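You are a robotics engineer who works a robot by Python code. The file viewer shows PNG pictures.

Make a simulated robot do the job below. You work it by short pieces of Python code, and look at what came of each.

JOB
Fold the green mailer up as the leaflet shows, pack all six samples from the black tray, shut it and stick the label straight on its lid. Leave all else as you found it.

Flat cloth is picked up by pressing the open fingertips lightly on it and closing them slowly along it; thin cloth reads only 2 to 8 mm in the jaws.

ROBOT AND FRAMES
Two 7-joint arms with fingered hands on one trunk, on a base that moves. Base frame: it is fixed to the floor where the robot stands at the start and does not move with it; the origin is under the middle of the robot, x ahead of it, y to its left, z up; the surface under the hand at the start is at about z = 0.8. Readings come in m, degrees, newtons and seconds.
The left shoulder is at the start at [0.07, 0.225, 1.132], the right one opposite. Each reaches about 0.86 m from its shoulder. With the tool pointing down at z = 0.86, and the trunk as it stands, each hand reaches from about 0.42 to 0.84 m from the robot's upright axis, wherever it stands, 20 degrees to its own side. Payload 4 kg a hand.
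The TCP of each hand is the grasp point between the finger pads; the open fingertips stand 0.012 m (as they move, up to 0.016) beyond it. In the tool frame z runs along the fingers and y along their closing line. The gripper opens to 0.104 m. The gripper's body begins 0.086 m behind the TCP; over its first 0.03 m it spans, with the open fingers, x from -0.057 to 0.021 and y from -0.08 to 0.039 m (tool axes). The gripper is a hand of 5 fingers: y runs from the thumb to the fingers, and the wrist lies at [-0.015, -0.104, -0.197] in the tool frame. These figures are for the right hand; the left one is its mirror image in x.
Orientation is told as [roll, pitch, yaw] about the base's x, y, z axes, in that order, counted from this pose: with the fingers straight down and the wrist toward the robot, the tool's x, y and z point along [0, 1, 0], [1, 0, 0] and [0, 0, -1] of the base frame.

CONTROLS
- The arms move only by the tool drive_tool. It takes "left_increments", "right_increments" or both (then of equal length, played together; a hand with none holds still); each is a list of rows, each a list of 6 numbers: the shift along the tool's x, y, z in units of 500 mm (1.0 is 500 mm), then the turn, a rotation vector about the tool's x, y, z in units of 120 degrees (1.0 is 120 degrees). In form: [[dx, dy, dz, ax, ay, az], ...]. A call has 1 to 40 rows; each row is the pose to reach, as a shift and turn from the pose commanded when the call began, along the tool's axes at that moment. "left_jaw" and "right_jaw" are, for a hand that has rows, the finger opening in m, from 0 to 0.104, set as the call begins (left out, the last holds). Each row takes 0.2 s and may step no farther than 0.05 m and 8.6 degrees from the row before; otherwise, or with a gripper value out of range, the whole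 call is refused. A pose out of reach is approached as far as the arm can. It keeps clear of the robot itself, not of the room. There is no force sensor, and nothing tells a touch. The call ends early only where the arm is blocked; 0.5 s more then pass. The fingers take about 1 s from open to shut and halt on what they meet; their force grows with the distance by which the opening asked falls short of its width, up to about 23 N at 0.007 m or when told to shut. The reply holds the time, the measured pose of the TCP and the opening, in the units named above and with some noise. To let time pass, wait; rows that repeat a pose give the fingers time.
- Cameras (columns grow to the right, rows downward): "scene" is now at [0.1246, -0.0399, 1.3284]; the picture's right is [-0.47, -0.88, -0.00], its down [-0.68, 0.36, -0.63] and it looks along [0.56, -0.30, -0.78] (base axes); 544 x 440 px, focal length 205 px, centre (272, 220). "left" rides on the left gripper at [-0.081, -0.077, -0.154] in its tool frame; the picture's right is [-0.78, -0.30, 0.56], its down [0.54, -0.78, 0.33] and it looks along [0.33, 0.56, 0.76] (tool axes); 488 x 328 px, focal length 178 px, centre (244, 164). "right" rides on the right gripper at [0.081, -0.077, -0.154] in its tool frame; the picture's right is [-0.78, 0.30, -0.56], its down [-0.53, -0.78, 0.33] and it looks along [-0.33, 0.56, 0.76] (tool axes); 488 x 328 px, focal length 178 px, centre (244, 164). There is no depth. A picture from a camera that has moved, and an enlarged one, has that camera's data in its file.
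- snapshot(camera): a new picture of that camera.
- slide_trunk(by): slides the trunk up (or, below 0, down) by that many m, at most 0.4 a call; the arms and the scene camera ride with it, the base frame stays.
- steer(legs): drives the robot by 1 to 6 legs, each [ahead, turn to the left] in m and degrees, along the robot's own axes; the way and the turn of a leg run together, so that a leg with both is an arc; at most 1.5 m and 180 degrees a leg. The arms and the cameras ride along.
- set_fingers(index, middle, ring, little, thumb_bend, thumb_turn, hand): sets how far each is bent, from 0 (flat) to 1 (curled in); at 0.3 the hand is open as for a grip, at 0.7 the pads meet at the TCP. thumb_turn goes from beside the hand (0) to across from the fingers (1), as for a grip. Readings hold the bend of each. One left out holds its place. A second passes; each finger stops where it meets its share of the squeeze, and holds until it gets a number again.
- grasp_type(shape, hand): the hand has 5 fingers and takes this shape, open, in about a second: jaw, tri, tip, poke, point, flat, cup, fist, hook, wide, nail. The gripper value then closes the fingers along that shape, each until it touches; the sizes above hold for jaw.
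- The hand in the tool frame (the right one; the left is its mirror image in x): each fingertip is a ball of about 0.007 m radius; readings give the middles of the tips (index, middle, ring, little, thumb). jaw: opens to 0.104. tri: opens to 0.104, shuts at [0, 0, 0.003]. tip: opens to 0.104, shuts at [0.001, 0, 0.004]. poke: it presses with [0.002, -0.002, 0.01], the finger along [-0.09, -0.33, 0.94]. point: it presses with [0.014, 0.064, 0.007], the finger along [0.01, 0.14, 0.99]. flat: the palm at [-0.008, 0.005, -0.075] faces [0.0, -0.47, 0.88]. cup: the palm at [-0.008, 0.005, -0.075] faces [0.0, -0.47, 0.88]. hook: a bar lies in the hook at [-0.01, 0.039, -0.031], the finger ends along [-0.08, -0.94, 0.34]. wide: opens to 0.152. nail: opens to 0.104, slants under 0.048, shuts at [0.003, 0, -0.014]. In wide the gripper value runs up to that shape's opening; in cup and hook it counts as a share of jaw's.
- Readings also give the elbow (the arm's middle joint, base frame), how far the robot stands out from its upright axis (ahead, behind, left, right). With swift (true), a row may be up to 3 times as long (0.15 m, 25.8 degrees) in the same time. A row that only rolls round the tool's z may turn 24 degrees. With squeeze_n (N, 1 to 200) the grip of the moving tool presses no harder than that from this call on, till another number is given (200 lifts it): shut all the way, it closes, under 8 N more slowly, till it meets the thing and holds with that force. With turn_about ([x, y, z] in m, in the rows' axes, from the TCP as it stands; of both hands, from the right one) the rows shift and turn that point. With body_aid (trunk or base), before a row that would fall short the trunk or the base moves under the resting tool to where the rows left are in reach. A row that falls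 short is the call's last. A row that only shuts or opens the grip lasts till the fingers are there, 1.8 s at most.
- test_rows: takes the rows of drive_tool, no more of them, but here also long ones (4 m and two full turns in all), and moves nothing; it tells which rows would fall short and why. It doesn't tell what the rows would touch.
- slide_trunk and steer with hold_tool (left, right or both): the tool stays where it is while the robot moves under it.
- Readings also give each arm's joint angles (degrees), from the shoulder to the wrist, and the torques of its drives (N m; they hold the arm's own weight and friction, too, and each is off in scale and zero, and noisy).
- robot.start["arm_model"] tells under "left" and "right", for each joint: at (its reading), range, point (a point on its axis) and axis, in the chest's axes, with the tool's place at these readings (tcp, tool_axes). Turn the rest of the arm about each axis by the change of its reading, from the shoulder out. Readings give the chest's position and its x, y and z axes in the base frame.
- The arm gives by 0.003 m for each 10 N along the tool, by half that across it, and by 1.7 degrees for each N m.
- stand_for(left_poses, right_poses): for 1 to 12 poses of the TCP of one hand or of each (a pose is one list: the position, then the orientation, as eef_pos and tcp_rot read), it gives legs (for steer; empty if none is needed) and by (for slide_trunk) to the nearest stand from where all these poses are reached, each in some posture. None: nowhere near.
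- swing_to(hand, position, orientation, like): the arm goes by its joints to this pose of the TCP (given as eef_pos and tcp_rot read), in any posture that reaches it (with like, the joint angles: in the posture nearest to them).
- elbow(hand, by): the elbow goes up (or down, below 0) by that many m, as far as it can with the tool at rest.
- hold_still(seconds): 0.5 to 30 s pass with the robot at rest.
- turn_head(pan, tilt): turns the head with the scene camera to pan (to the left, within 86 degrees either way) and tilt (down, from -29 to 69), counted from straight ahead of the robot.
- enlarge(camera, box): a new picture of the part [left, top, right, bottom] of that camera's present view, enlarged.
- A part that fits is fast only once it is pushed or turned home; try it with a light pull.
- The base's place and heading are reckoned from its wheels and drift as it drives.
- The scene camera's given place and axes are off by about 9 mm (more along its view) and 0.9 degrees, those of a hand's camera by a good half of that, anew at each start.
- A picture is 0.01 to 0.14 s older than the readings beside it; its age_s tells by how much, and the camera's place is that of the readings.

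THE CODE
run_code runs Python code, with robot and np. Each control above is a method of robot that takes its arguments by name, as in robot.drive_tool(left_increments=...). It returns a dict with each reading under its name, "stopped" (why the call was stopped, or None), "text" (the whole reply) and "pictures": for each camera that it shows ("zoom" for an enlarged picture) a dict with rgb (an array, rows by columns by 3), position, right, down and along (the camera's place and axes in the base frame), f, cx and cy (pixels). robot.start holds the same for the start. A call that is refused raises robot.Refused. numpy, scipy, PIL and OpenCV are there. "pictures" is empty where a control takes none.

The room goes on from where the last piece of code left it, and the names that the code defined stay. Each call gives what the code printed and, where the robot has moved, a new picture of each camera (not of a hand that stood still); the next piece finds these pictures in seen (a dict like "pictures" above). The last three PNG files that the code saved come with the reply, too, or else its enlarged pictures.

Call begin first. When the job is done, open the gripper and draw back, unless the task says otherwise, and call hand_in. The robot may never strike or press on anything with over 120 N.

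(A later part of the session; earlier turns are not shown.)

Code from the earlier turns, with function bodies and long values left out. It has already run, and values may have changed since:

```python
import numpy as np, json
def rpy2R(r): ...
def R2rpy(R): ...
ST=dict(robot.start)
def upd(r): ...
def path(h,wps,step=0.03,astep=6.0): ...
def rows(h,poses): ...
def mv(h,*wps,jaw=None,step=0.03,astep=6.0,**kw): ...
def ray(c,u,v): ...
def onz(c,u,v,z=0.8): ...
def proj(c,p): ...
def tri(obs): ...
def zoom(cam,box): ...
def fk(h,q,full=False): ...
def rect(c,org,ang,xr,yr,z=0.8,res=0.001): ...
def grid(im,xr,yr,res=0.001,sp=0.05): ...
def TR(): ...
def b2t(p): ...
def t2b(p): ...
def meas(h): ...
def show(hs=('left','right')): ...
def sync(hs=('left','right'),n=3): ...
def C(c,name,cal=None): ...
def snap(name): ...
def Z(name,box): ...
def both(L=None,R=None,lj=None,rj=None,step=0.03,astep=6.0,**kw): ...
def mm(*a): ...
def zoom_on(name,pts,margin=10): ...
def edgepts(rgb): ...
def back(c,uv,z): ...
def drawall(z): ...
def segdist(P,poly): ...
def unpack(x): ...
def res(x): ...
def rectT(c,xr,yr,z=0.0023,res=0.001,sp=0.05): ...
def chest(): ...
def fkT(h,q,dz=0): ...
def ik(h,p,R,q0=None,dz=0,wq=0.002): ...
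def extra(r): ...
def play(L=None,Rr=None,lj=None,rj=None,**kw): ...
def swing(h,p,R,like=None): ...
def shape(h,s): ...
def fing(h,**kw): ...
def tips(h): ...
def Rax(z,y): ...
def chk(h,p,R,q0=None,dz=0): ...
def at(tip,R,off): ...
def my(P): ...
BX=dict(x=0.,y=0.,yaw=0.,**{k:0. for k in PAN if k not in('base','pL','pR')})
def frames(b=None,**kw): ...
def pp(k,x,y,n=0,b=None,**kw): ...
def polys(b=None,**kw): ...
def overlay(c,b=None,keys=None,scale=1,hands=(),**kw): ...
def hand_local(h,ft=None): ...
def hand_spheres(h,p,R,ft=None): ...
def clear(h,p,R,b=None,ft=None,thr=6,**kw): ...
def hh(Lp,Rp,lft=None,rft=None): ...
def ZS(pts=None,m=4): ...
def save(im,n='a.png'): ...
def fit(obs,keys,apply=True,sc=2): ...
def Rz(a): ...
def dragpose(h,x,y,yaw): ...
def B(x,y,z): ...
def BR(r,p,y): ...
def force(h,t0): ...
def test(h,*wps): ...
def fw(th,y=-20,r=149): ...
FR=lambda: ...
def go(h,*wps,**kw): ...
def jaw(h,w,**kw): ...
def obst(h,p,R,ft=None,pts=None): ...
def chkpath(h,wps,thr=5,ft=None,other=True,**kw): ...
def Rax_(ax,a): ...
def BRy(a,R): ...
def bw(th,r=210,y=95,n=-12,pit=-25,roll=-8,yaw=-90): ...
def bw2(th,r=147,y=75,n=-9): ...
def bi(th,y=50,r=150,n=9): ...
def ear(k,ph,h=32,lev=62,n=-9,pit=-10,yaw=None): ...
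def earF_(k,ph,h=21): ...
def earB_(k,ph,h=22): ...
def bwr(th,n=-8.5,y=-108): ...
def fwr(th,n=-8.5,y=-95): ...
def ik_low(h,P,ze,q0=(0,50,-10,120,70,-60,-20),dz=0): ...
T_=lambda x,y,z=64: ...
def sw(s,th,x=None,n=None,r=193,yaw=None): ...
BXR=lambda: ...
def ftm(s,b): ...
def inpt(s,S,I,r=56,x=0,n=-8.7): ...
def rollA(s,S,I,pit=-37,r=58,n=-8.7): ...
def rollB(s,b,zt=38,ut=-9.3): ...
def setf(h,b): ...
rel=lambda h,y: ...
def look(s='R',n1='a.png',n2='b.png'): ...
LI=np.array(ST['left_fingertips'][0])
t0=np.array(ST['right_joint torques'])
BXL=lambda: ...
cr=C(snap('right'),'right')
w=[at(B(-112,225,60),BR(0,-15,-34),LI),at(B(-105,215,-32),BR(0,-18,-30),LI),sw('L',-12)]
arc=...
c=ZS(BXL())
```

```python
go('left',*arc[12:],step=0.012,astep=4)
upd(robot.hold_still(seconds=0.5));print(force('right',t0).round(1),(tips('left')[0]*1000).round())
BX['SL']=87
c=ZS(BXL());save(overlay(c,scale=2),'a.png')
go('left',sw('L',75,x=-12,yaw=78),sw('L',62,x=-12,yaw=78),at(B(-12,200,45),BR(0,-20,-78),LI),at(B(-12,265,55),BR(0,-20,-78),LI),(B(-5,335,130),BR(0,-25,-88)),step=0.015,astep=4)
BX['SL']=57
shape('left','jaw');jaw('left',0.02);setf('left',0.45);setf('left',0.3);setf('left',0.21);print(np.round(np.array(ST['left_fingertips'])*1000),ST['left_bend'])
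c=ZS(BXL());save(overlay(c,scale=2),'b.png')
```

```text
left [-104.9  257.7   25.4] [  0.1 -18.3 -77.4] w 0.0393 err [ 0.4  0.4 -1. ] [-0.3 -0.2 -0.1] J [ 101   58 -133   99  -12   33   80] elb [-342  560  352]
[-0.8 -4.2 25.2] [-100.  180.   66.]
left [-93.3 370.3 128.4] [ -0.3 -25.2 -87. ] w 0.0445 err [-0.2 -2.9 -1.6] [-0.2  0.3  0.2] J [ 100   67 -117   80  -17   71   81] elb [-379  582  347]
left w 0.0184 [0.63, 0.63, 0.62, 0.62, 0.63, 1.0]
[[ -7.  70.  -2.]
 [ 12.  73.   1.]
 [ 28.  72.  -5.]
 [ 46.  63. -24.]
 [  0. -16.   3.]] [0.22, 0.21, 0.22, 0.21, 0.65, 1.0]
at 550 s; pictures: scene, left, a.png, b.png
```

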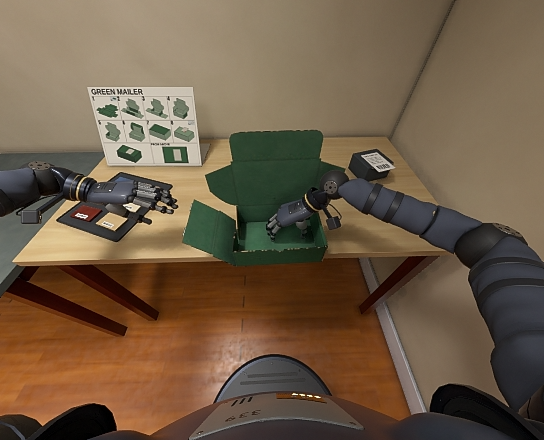

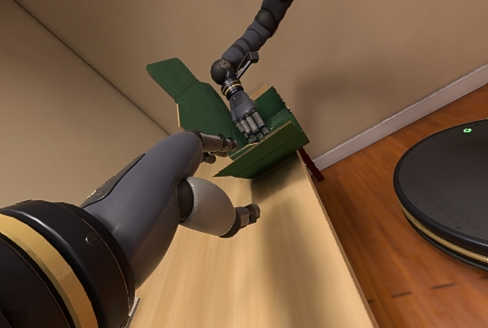

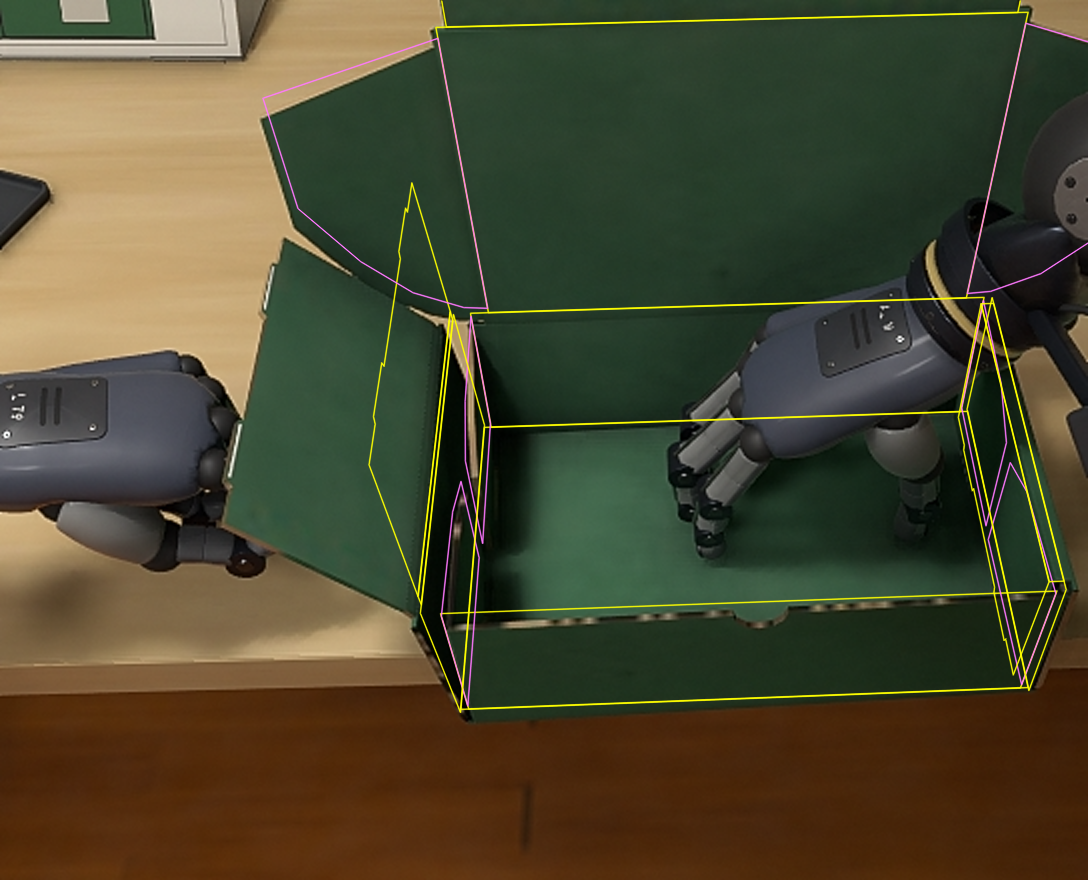

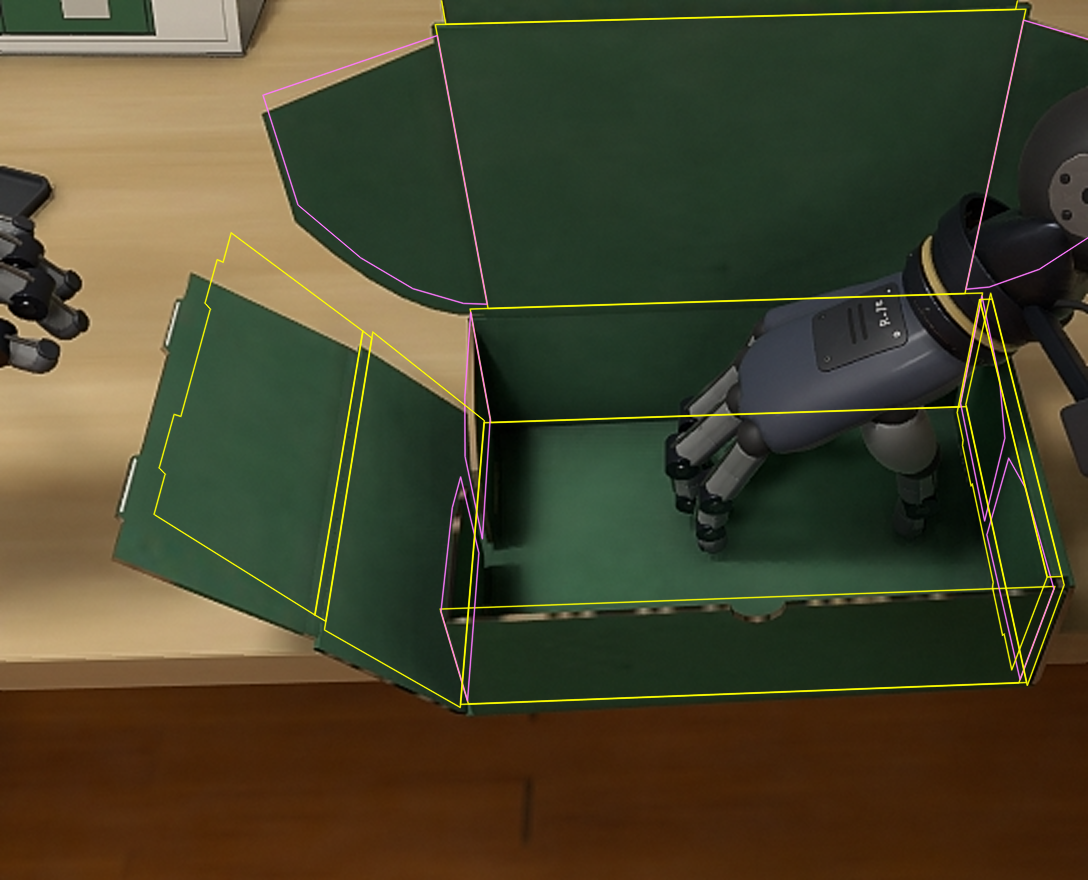

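```python
fit([(c,'IL',75.5,294,191,274),(c,'IL',-75.5,294,113,557),(c,'SL',-82.5,208,316,648),(c,'F',-162,-10,783,607),(c,'F',-162,10,733,610),(c,'SR',-82.5,-208,1073,588),(c,'base',-81,126,464,714),(c,'wL',290,187.5,263,114),(c,'lid',321,114,432,26)],['x','y','yaw','SL','IL','F','lid','wL'])
tg=(mm(-90,400,230),BR(0,-10,-70));go('left',tg)
q=ik_low('left',tg,0.26,q0=(60,65,-55,90,110,-80,-50));swing('left',*tg,like=q)
LMD=ftm('L',0.21)[1]
def pl(x): return at(B(x,150,195),BR(0,-25,-35),LMD)
w=[at(B(10,230,215),BR(0,-25,-45),LMD),pl(50)];chkpath('left',w,thr=10);print(clear('left',*pl(92),lid=-9,thr=6),pp('wL',276,150,8.5))
```

```text
{'x': -87.3, 'y': 36.6, 'yaw': 1.6, 'SL': 50.9, 'IL': -7.3, 'F': 87.0, 'lid': 1.7, 'wL': 7.1} res [-0.0, -1.0, 0.0, 1.0, 0.0, 1.0, -0.0, 0.0, -1.0, -0.0, -3.0, -0.0, 2.0, -0.0, -2.0, -0.0, 4.0, 0.0]
left [-89.5 399.  228.2] [  0.1  -9.8 -68.1] w 0.0714 err [ 0.5 -1.  -1.8] [ 0.2 -0.   0.3] J [ 124   74 -120   92  -42   66  120] elb [-427  597  387]
[ 54  65 -27  92 111 -88 -45] 0.0 [-396.  581.  260.]
left [-90.7 400.5 230.1] [  0.  -10.1 -68.3] w 0.072 err [-0.7  0.5  0.1] [-0.1 -0.   0.1] J [ 55  65 -27  92 111 -88 -45] elb [-391  580  255]
path {} other hand (167, 'idx', 'ring') printer (999,) test None
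{'mid-wL': 1, 'ring-wL': -6, 'lit-wL': -2} [-0.01993963  0.18721287  0.19621656]
at 556 s; pictures: scene, left
```

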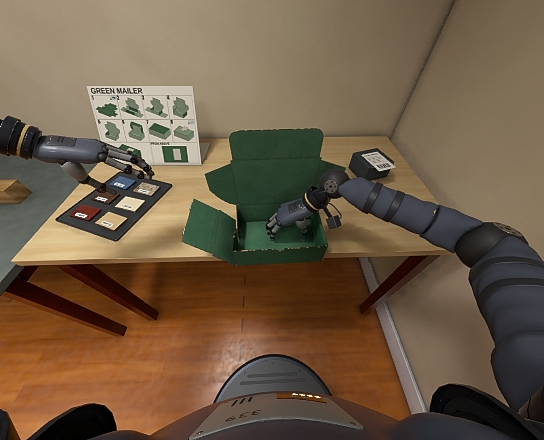

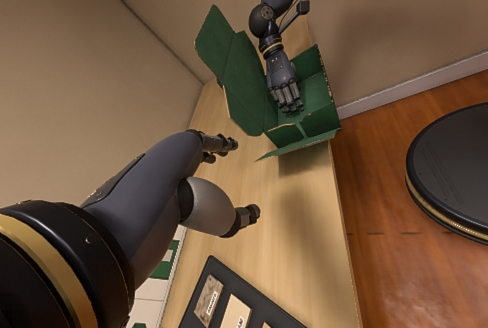

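```python
go('left',*w);go('left',pl(92),step=0.008);upd(robot.hold_still(seconds=0.5));go('left',pl(50),at(B(0,300,215),BR(0,-30,-70),LMD),(B(-5,335,130),BR(0,-30,-88)))
BX.update(lid=-8,wL=0)
c=ZS(BXL());save(overlay(c,scale=2),'b.png');cl=C(snap('left'),'left');save(overlay(cl,scale=2),'c.png')
```

```text
left [-105.1  215.5  164.4] [  0.1 -24.9 -33.6] w 0.072 err [-0.3 -1.1  0.1] [ 0.1  0.  -0.1] J [ 30  56 -27 135  50 -59  25] elb [-411  554  168]
left [-61.3 217.7 165.2] [  0.1 -25.  -33.3] w 0.072 err [ 1.4 -0.   0.9] [ 0.1 -0.   0.2] J [ 36  51 -29 126  51 -58  20] elb [-384  538  164]
left [-102.4  370.7  131. ] [  0.1 -29.9 -86.6] w 0.072 err [-0.8 -0.6  1. ] [ 0.1 -0.1 -0.1] J [ 35  57 -20  81 126 -90 -75] elb [-400  557  185]
at 563 s; pictures: scene, left, b.png, c.png
```

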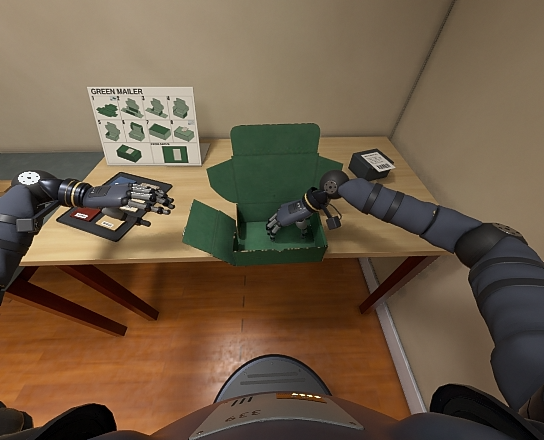

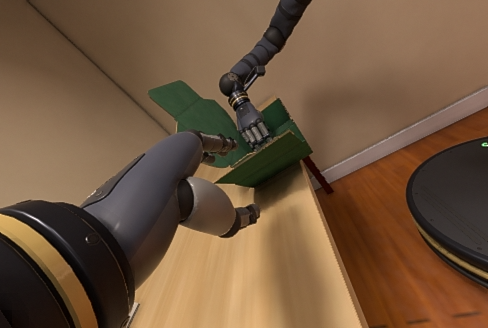

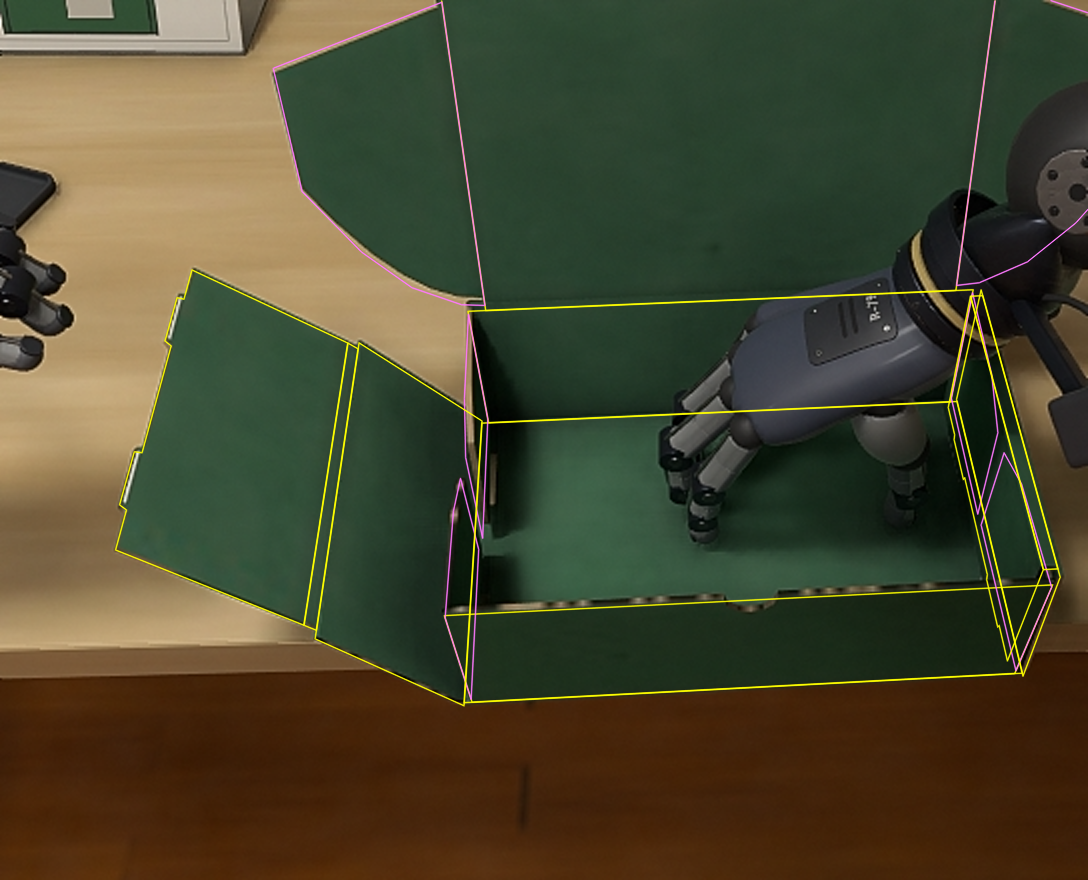

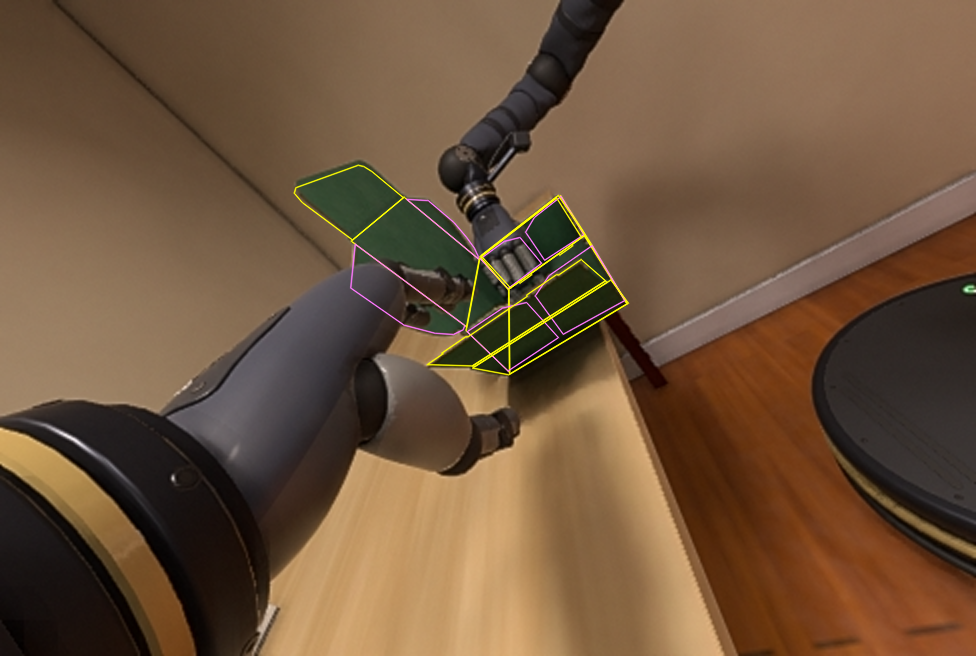

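```python
BX.update(wL=3,F=88)
w=[at(inpt('L',38,-7,58,1)+mm(0,30,20),BR(0,-37,-90),LMD),rollA('L',41,-7)];chkpath('left',w,thr=6);go('left',*w);sync(('left',),2)
go('left',*[rollA('L',S,I) for S,I in[(41,-7),(47,-7),(53,-3),(60,3),(68,9),(76,14)]],step=0.012)
upd(robot.hold_still(seconds=0.5));print(force('right',t0).round(1),ST['left_bend'])
BX.update(SL=76,IL=14)
c=ZS(BXL());save(overlay(c,scale=2),'b.png')
```

```text
path {} other hand (214, 'mid', 'mid') printer (999,) test None
left [-106.3  342.7   39. ] [  0.  -36.9 -88.6] w 0.072 err [-0.6  0.2 -0.6] [ 0.1  0.  -0.2] J [ 28  49 -22  74 126 -88 -89] elb [-403  531  139]
left [-102.2  250.6  101.6] [  0.3 -37.  -88.4] w 0.072 err [ 1.  -1.6  1.1] [ 0.  -0.2  0.2] J [ 31  47 -24  90 124 -77 -73] elb [-390  522  142]
[ 1.4 -1.4 23.6] [0.22, 0.22, 0.21, 0.21, 0.65, 1.0]
at 569 s; pictures: scene, left, b.png
```

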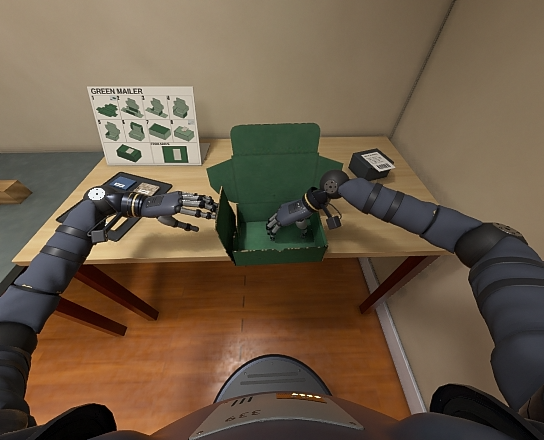

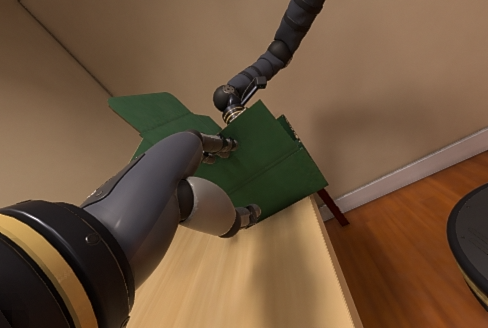

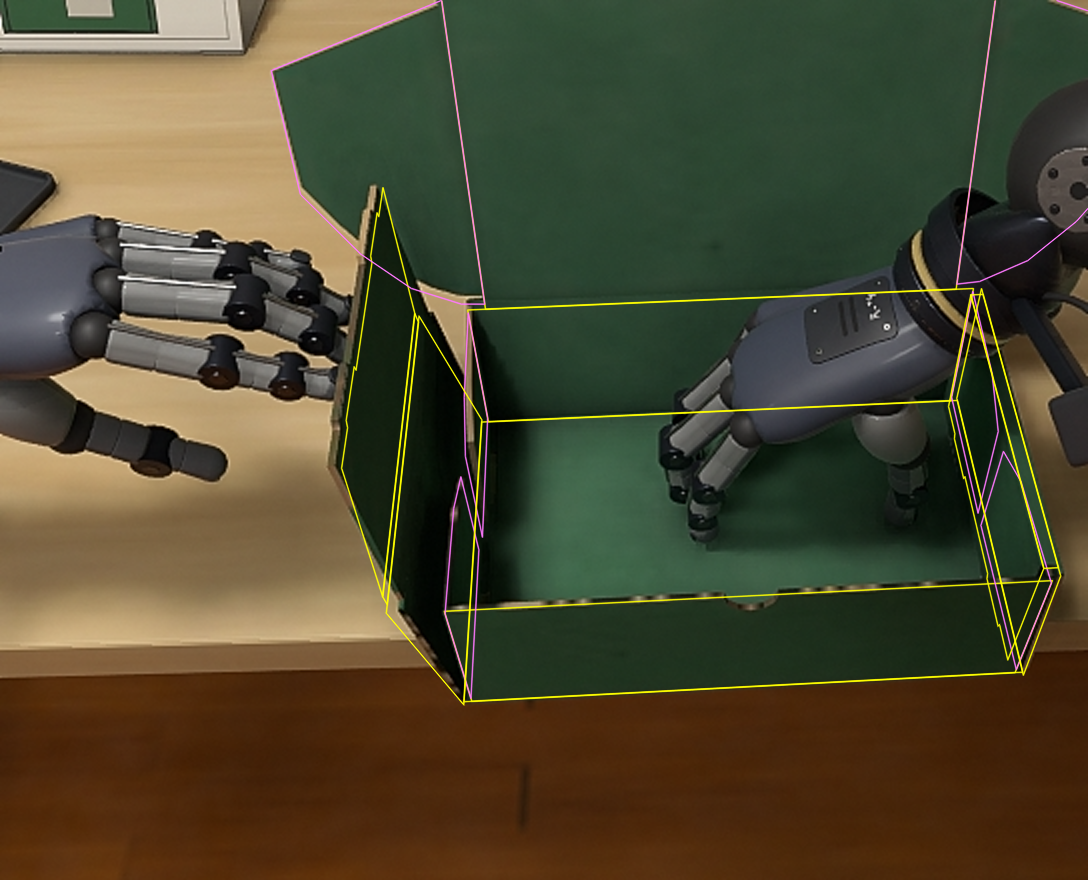

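```python
go('left',*[rollA('L',S,I) for S,I in[(85,20),(90,27),(90,36),(90,45),(90,53),(90,61),(90,69),(90,77),(90,85)]],rollB('L',0.21)[0],step=0.012)
BX.update(SL=90,IL=92);c=ZS(BXL());save(overlay(c,scale=2),'a.png')
for b_ in(0.28,0.36,0.44):
    P,I,pit=rollB('L',b_);go('left',P,astep=3);setf('left',b_);print(b_,I,ST['left_bend'])
BX.update(IL=I);print(force('right',t0).round(1))
c=ZS(BXL());save(overlay(c,scale=2),'b.png');cr=C(snap('right'),'right');save(overlay(cr,scale=2),'c.png')
```

```text
left [-100.7  161.6   52.4] [  0.4 -36.  -88.7] w 0.0734 err [-0.3  0.1  2.6] [-0.2 -0.3 -0.1] J [ 31  38 -32  92 114 -68 -71] elb [-372  479  108]
left [-99.8 160.5  48.3] [  0.3 -27.4 -88.5] w 0.0733 err [0.6 0.6 0.1] [-0.1 -0.3  0. ] J [ 35  40 -36  95 106 -67 -63] elb [-361  487  124]
0.28 111.96800029571592 [0.31, 0.21, 0.28, 0.29, 0.64, 1.0]
left [-98.3 158.2  49.3] [  0.3 -20.  -88.6] w 0.0605 err [ 2.1 -0.1  2.6] [-0.2 -0.3 -0.1] J [ 40  40 -40  97 100 -69 -56] elb [-344  489  135]
0.36 127.14194606337792 [0.35, 0.35, 0.37, 0.38, 0.64, 1.0]
left [-99.8 156.4  46.6] [ -0.1 -13.3 -88.2] w 0.0498 err [ 0.6 -1.   1.4] [0.  0.1 0.2] J [ 43  39 -44  98  94 -71 -50] elb [-335  481  145]
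0.44 139.9296209263694 [0.41, 0.45, 0.44, 0.44, 0.64, 1.0]
[ 2.2 -0.7 23.4]
at 580 s; pictures: scene, left, a.png, b.png, c.png
```

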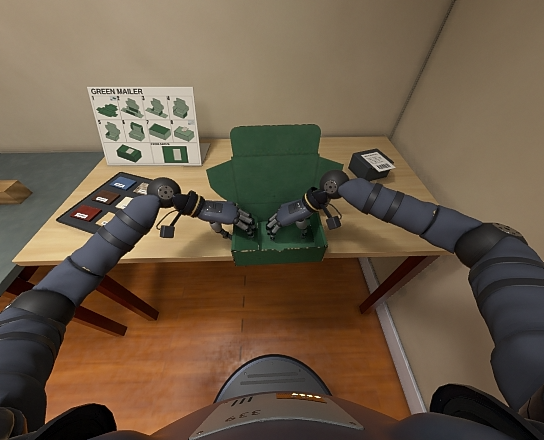

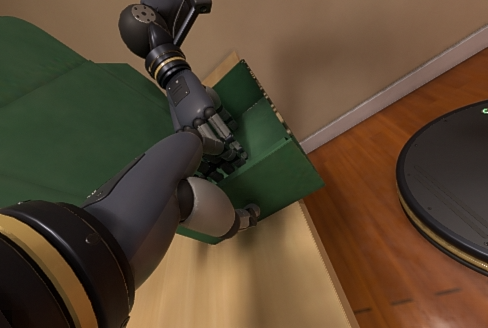

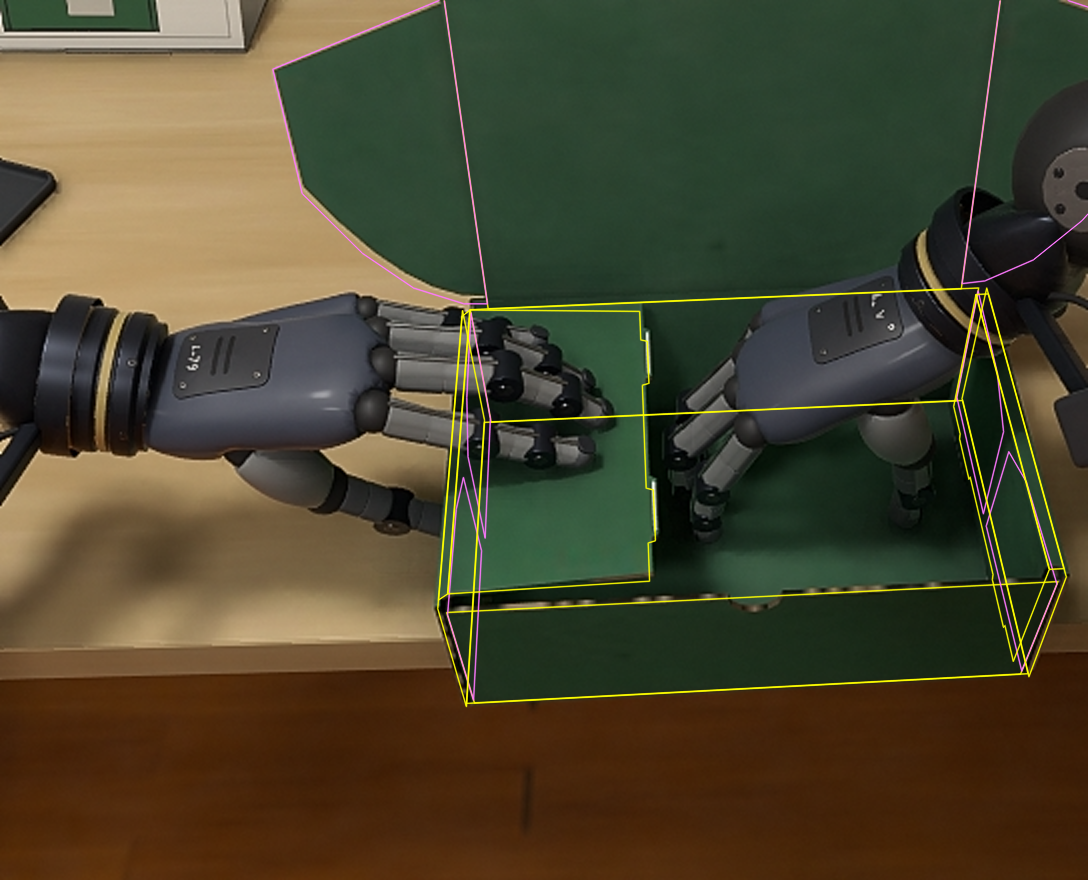

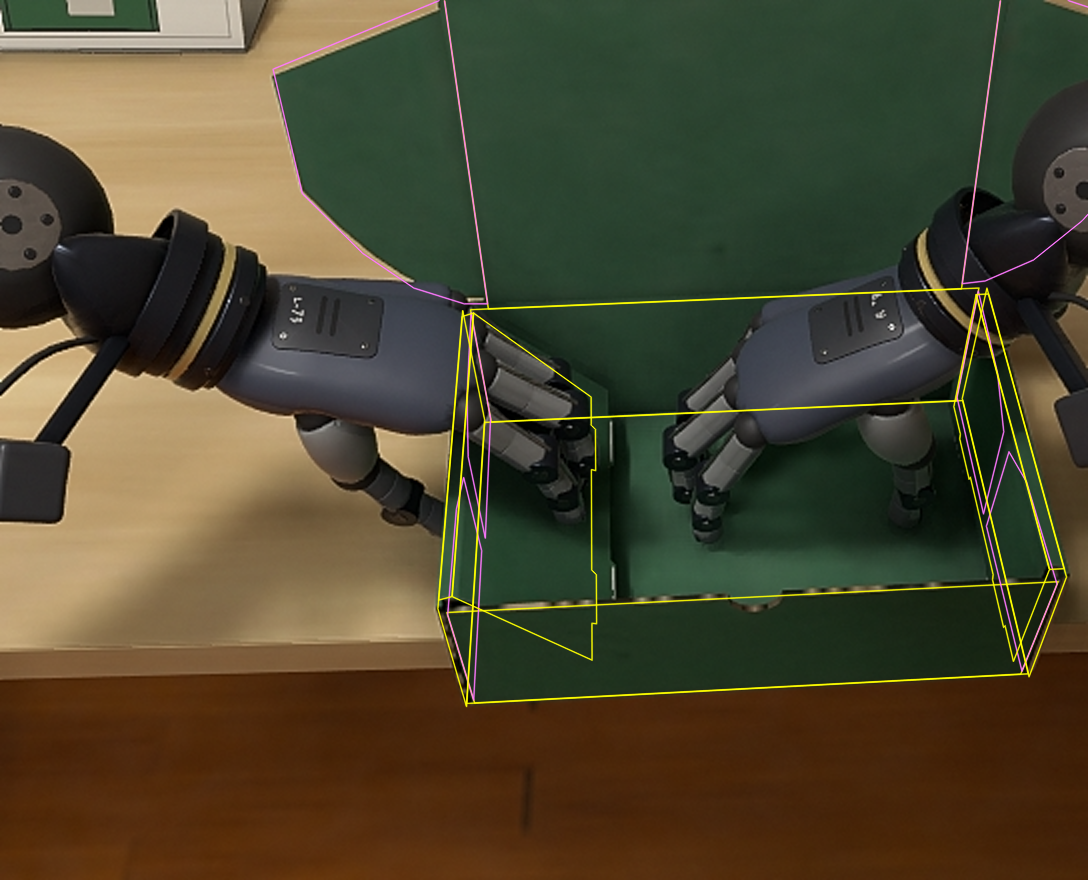

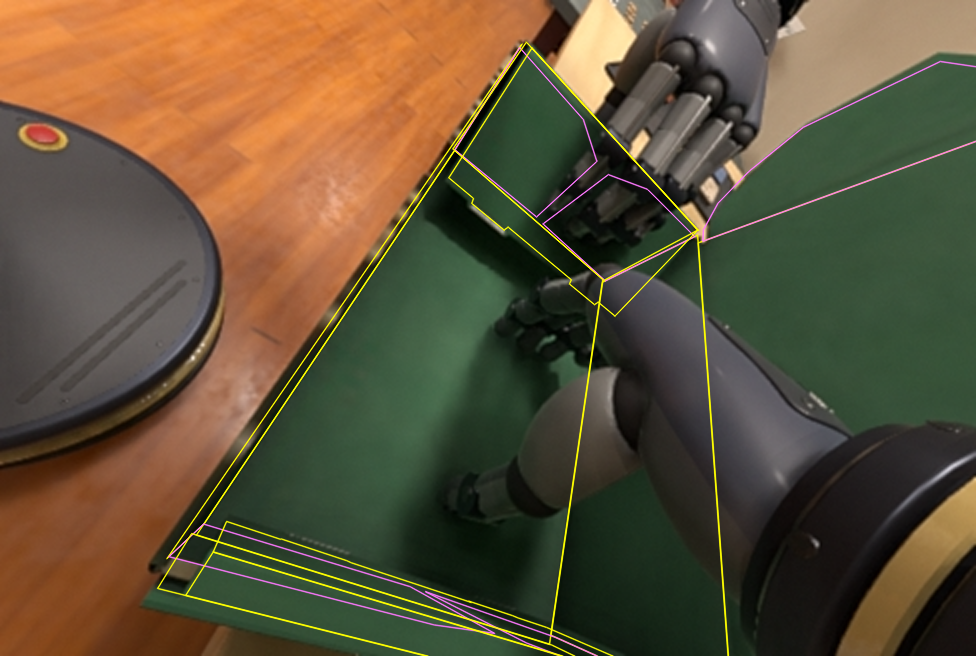

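```python
for b_,zt in((0.52,31),(0.6,28)):
    P,I,pit=rollB('L',b_,zt=zt);go('left',P,astep=3,step=0.006);setf('left',b_);print(b_,I,ST['left_bend'],rel('left',126))
go('left',(B(-10,118,33),BR(0,0,-90)),step=0.005,astep=3)
jaw('left',0.0,squeeze_n=200);print(rel('left',126))
for z_,y_ in((35,119),(38,120),(40,121)):
    go('left',(B(-10,y_,z_),None),step=0.002);upd(robot.hold_still(seconds=0.5));print(rel('left',126),ST['left_gripper_width'],force('right',t0).round(1))
    if ST['left_gripper_width']<0.005: break
look('L')
```

```text
left [-99.6 155.3  41.4] [  0.2 -14.  -88.4] w 0.0417 err [ 0.8 -2.1  3.1] [-0.2 -0.2  0.1] J [ 42  39 -44  98  94 -70 -52] elb [-333  482  142]
0.52 155.4385896919343 [0.57, 0.55, 0.52, 0.42, 0.62, 1.0] [[-16.0, -32.0, 42.0], [0.0, -33.0, 42.0], [17.0, -37.0, 46.0], [-12.0, 7.0, 35.0]]
left [-100.8  156.9   37.6] [  0.2 -15.6 -88.5] w 0.0227 err [-0.4 -0.8  1.9] [-0.  -0.2 -0. ] J [ 41  39 -43  97  96 -70 -53] elb [-337  484  137]
0.6 168.23323531216525 [0.58, 0.6, 0.59, 0.45, 0.61, 1.0] [[-15.0, -30.0, 40.0], [1.0, -28.0, 40.0], [16.0, -27.0, 42.0], [-10.0, 8.0, 32.0]]
left [-99.7 154.4  34.6] [  0.3  -0.2 -88.3] w 0.0232 err [0.9 0.1 1.6] [-0.2 -0.3  0.1] J [ 49  36 -51  99  84 -77 -41] elb [-307  467  163]
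left w 0.0241 [0.6, 0.59, 0.6, 0.63, 0.63, 1.0]
[[-15.0, -29.0, 32.0], [2.0, -29.0, 31.0], [18.0, -29.0, 34.0], [-9.0, 5.0, 33.0]]
left [-100.1  155.5   35.2] [  0.2  -0.4 -88.3] w 0.0234 err [0.5 0.3 0.2] [-0.4 -0.2  0.1] J [ 49  36 -51  99  84 -77 -41] elb [-307  467  163]
[[-15.0, -26.0, 32.0], [2.0, -28.0, 32.0], [17.0, -27.0, 36.0], [-9.0, 6.0, 33.0]] 0.023 [ 1.7 -1.4 24. ]
left [-99.5 156.4  37.3] [ -0.   -0.2 -88.3] w 0.0218 err [ 1.1  0.1 -0.7] [-0.2 -0.   0.1] J [ 50  36 -51  99  84 -77 -41] elb [-309  468  160]
[[-15.0, -23.0, 35.0], [3.0, -25.0, 35.0], [19.0, -25.0, 38.0], [-10.0, 6.0, 35.0]] 0.0206 [ 1.7 -1.5 25.1]
left [-99.6 157.   37.9] [  0.1  -0.2 -88.3] w 0.0198 err [ 1.  -0.3 -2.1] [-0.2 -0.1  0.1] J [ 50  36 -50  99  84 -77 -41] elb [-307  470  161]
[[-15.0, -22.0, 35.0], [2.0, -23.0, 35.0], [19.0, -23.0, 38.0], [-10.0, 5.0, 36.0]] 0.0186 [ 1.4 -2.4 25.8]
at 591 s; pictures: scene, left, b.png, a.png
```

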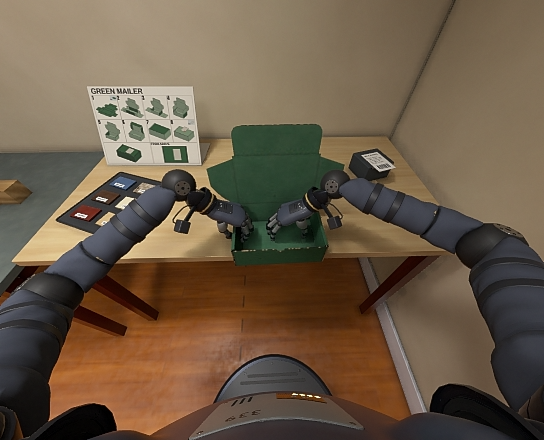

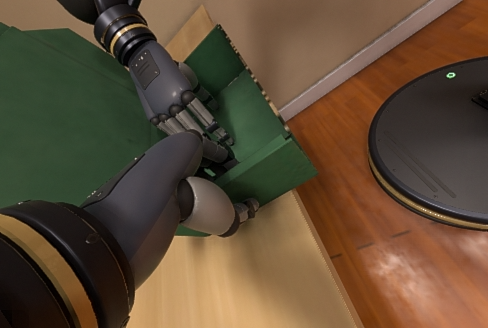

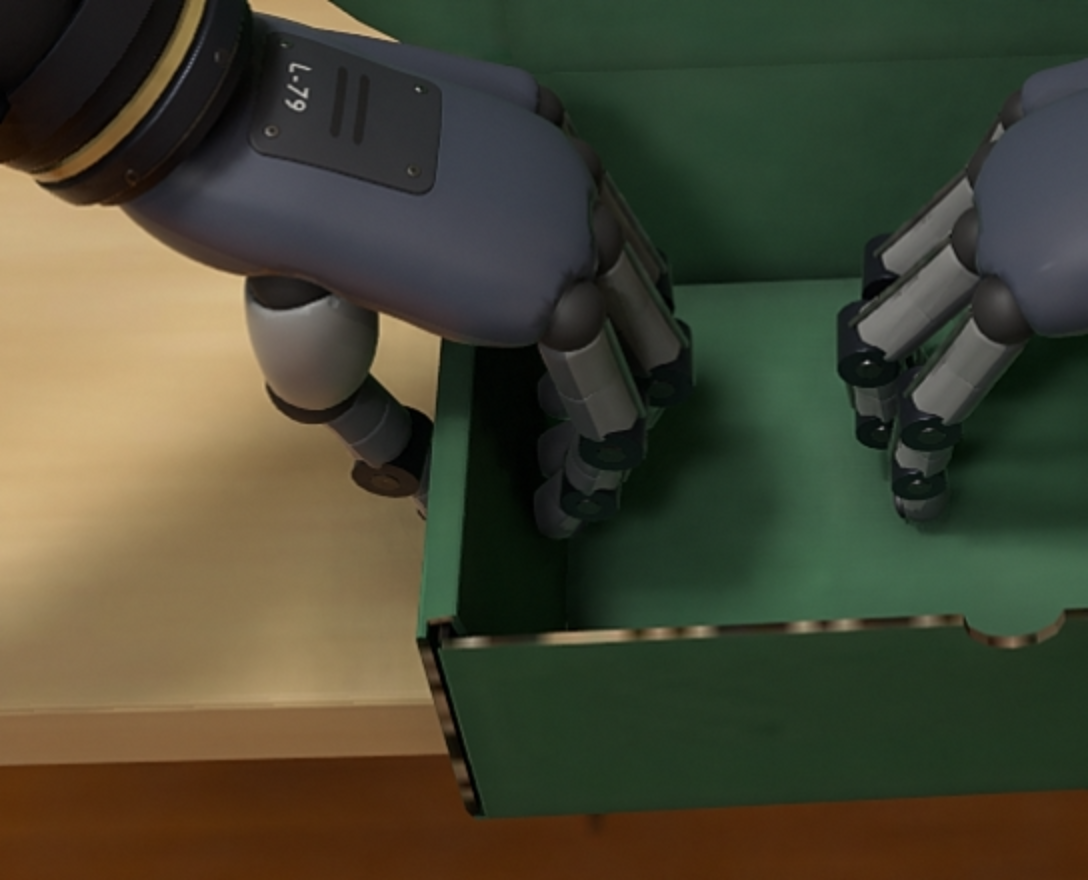

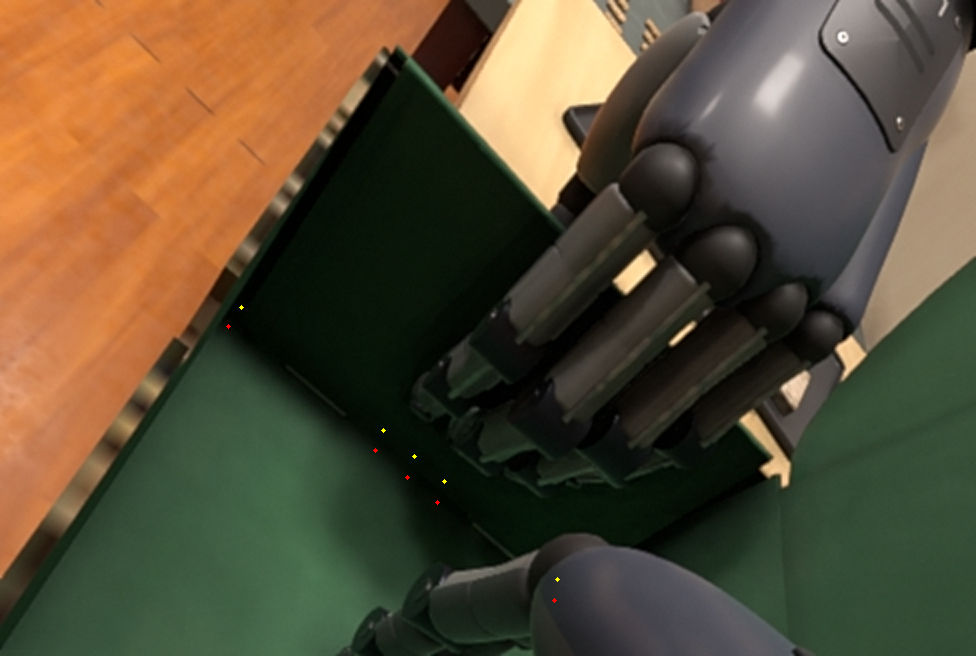

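```python
import inspect
print(BX)
show()
```

```text
{'x': -87.3, 'y': 36.6, 'yaw': 1.6, 'F': 88, 'B': 88, 'eFL': 90, 'eFR': 91, 'eBL': 91, 'eBR': 91, 'SL': 90, 'SR': 90, 'IL': 139.9296209263694, 'IR': 180, 'lid': -8, 'wL': 3, 'wR': 0, 'T': 0.0, 'z': 0, 'pitch': 0, 'roll': 0}
left [-99.5 157.3  37.9] [  0.1  -0.2 -88.3] w 0.0186 err [ 1.1  0.  -2.1] [-0.2 -0.1  0.1] J [ 50  36 -50  99  84 -77 -41] elb [-307  470  161]
right [-81.2   3.2  15.1] [-0.6 -1.1 90.7] w 0.0793 err [ 5.3  4.9 13.1] [ 1.1 -0.6  0. ] J [ 65  37 -75  93  95 -60 -44] elb [-263 -346  214]
at 591 s; pictures: none, as the robot has not moved
```

```python
look('L'); print(rel('left',122))
```

```text
[[-15.0, -18.0, 35.0], [2.0, -19.0, 35.0], [19.0, -19.0, 38.0], [-10.0, 9.0, 36.0]]
at 591 s; pictures: b.png, a.png
```

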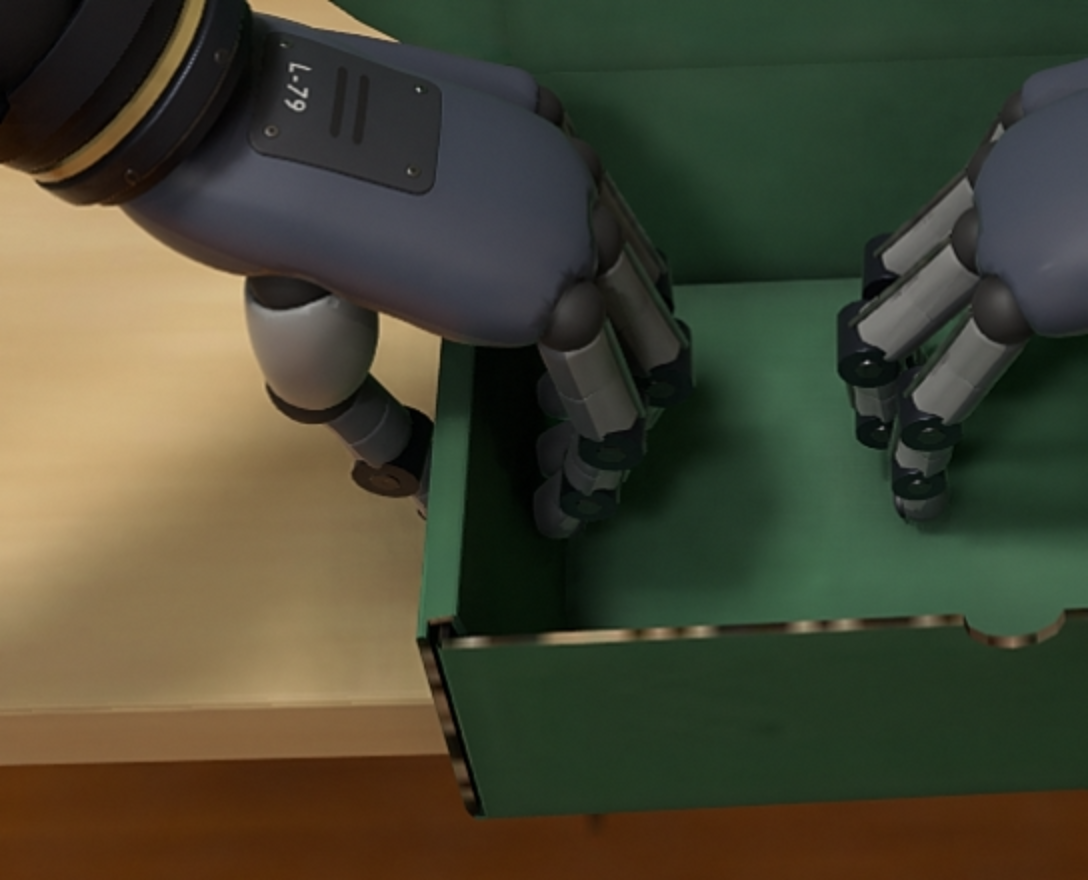

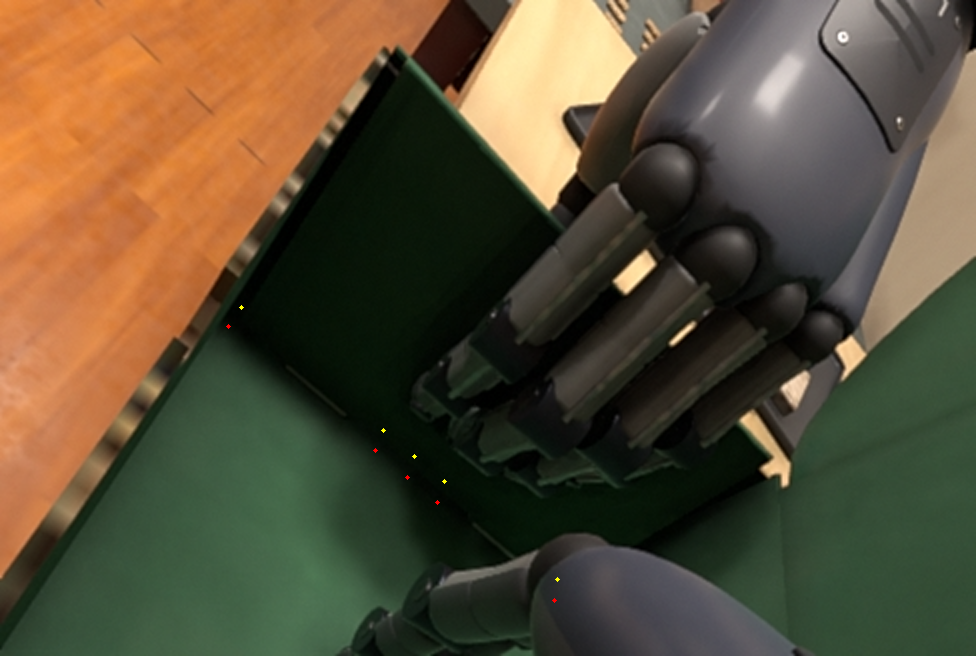

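```python
R=BR(0,0,-90)
for z in (42,44,46):
    go('left',(B(-10,121.5,z),R),jaw=0.0)
    upd(robot.hold_still(seconds=0.5))
    print(z,ST['left_gripper_width'],rel('left',122))
    if ST['left_gripper_width']<0.007: break
look('L')
```

```text
left [-99.8 159.1  38.8] [  0.1  -0.1 -88.2] w 0.0178 err [ 0.8  1.3 -3.2] [-0.1 -0.1  0.2] J [ 50  37 -50  99  84 -77 -41] elb [-306  472  162]
42 0.0178 [[-15.0, -16.0, 36.0], [2.0, -15.0, 36.0], [19.0, -17.0, 39.0], [-9.0, 10.0, 38.0]]
left [-100.2  157.9   41. ] [  0.1  -0.1 -88.2] w 0.0151 err [ 0.5  0.2 -3. ] [-0.1 -0.1  0.2] J [ 50  37 -50 100  84 -78 -41] elb [-306  469  162]
44 0.014 [[-16.0, -15.0, 38.0], [1.0, -15.0, 37.0], [18.0, -15.0, 41.0], [-10.0, 8.0, 39.0]]
left [-99.4 160.1  44.1] [ -0.1   0.2 -88.3] w 0.0112 err [ 1.2  2.3 -1.9] [0.2 0.1 0.1] J [ 50  37 -50 100  84 -78 -41] elb [-306  471  163]
46 0.0106 [[-14.0, -11.0, 41.0], [2.0, -11.0, 41.0], [18.0, -12.0, 45.0], [-9.0, 9.0, 44.0]]
at 595 s; pictures: scene, left, b.png, a.png
```

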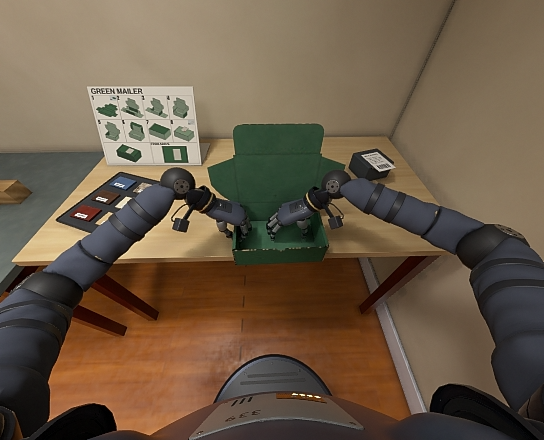

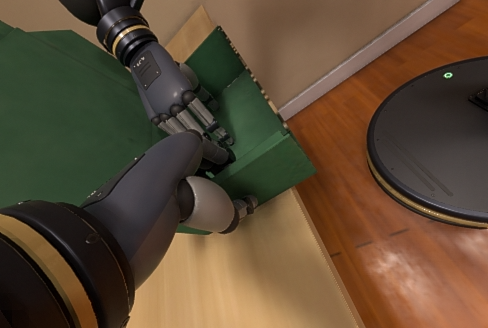

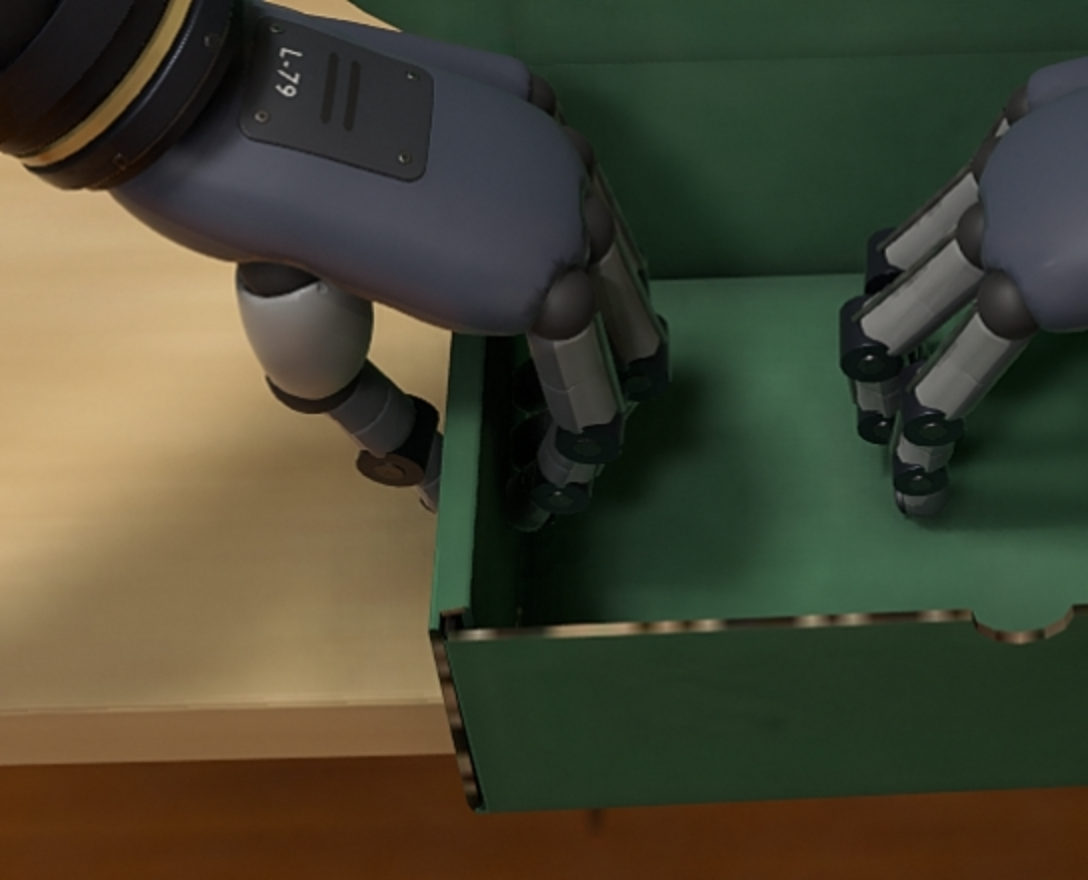

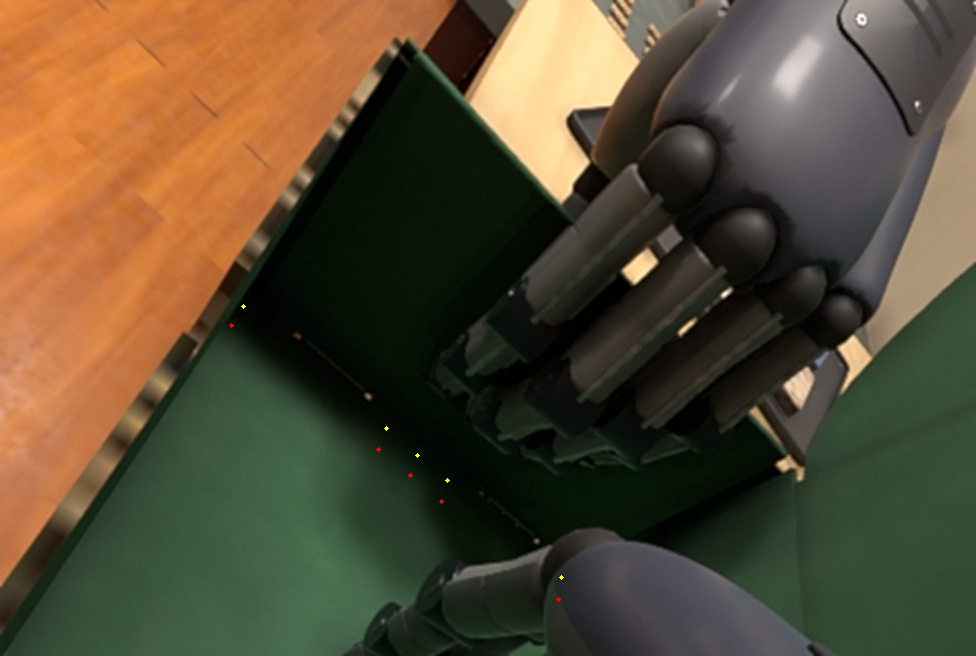

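```python
upd(robot.hold_still(seconds=1.0));print(ST['left_gripper_width'],rel('left',122))
for y,z in ((122.5,47),(123,48.5)):
    if ST['left_gripper_width']<0.005: break
    go('left',(B(-10,y,z),R),jaw=0.0)
    upd(robot.hold_still(seconds=1.0))
    print(z,ST['left_gripper_width'],rel('left',122))
look('L')
```

```text
0.0106 [[-14.0, -11.0, 41.0], [2.0, -12.0, 41.0], [20.0, -11.0, 45.0], [-9.0, 9.0, 44.0]]
left [-100.9  159.7   42. ] [  0.1   0.2 -88.4] w 0.0105 err [-0.2  0.9 -5. ] [ 0.2 -0.1  0. ] J [ 50  37 -50 100  84 -78 -41] elb [-306  471  163]
47 0.0105 [[-16.0, -11.0, 39.0], [0.0, -12.0, 39.0], [17.0, -11.0, 42.0], [-11.0, 8.0, 42.0]]
left [-100.6  160.    45.1] [  0.2   0.1 -88.5] w 0.0103 err [ 0.2  0.7 -3.4] [ 0.1 -0.2 -0.1] J [ 50  37 -50 100  85 -78 -41] elb [-306  471  163]
48.5 0.0103 [[-15.0, -11.0, 42.0], [1.0, -12.0, 41.0], [17.0, -11.0, 46.0], [-10.0, 9.0, 45.0]]
at 599 s; pictures: scene, left, b.png, a.png
```

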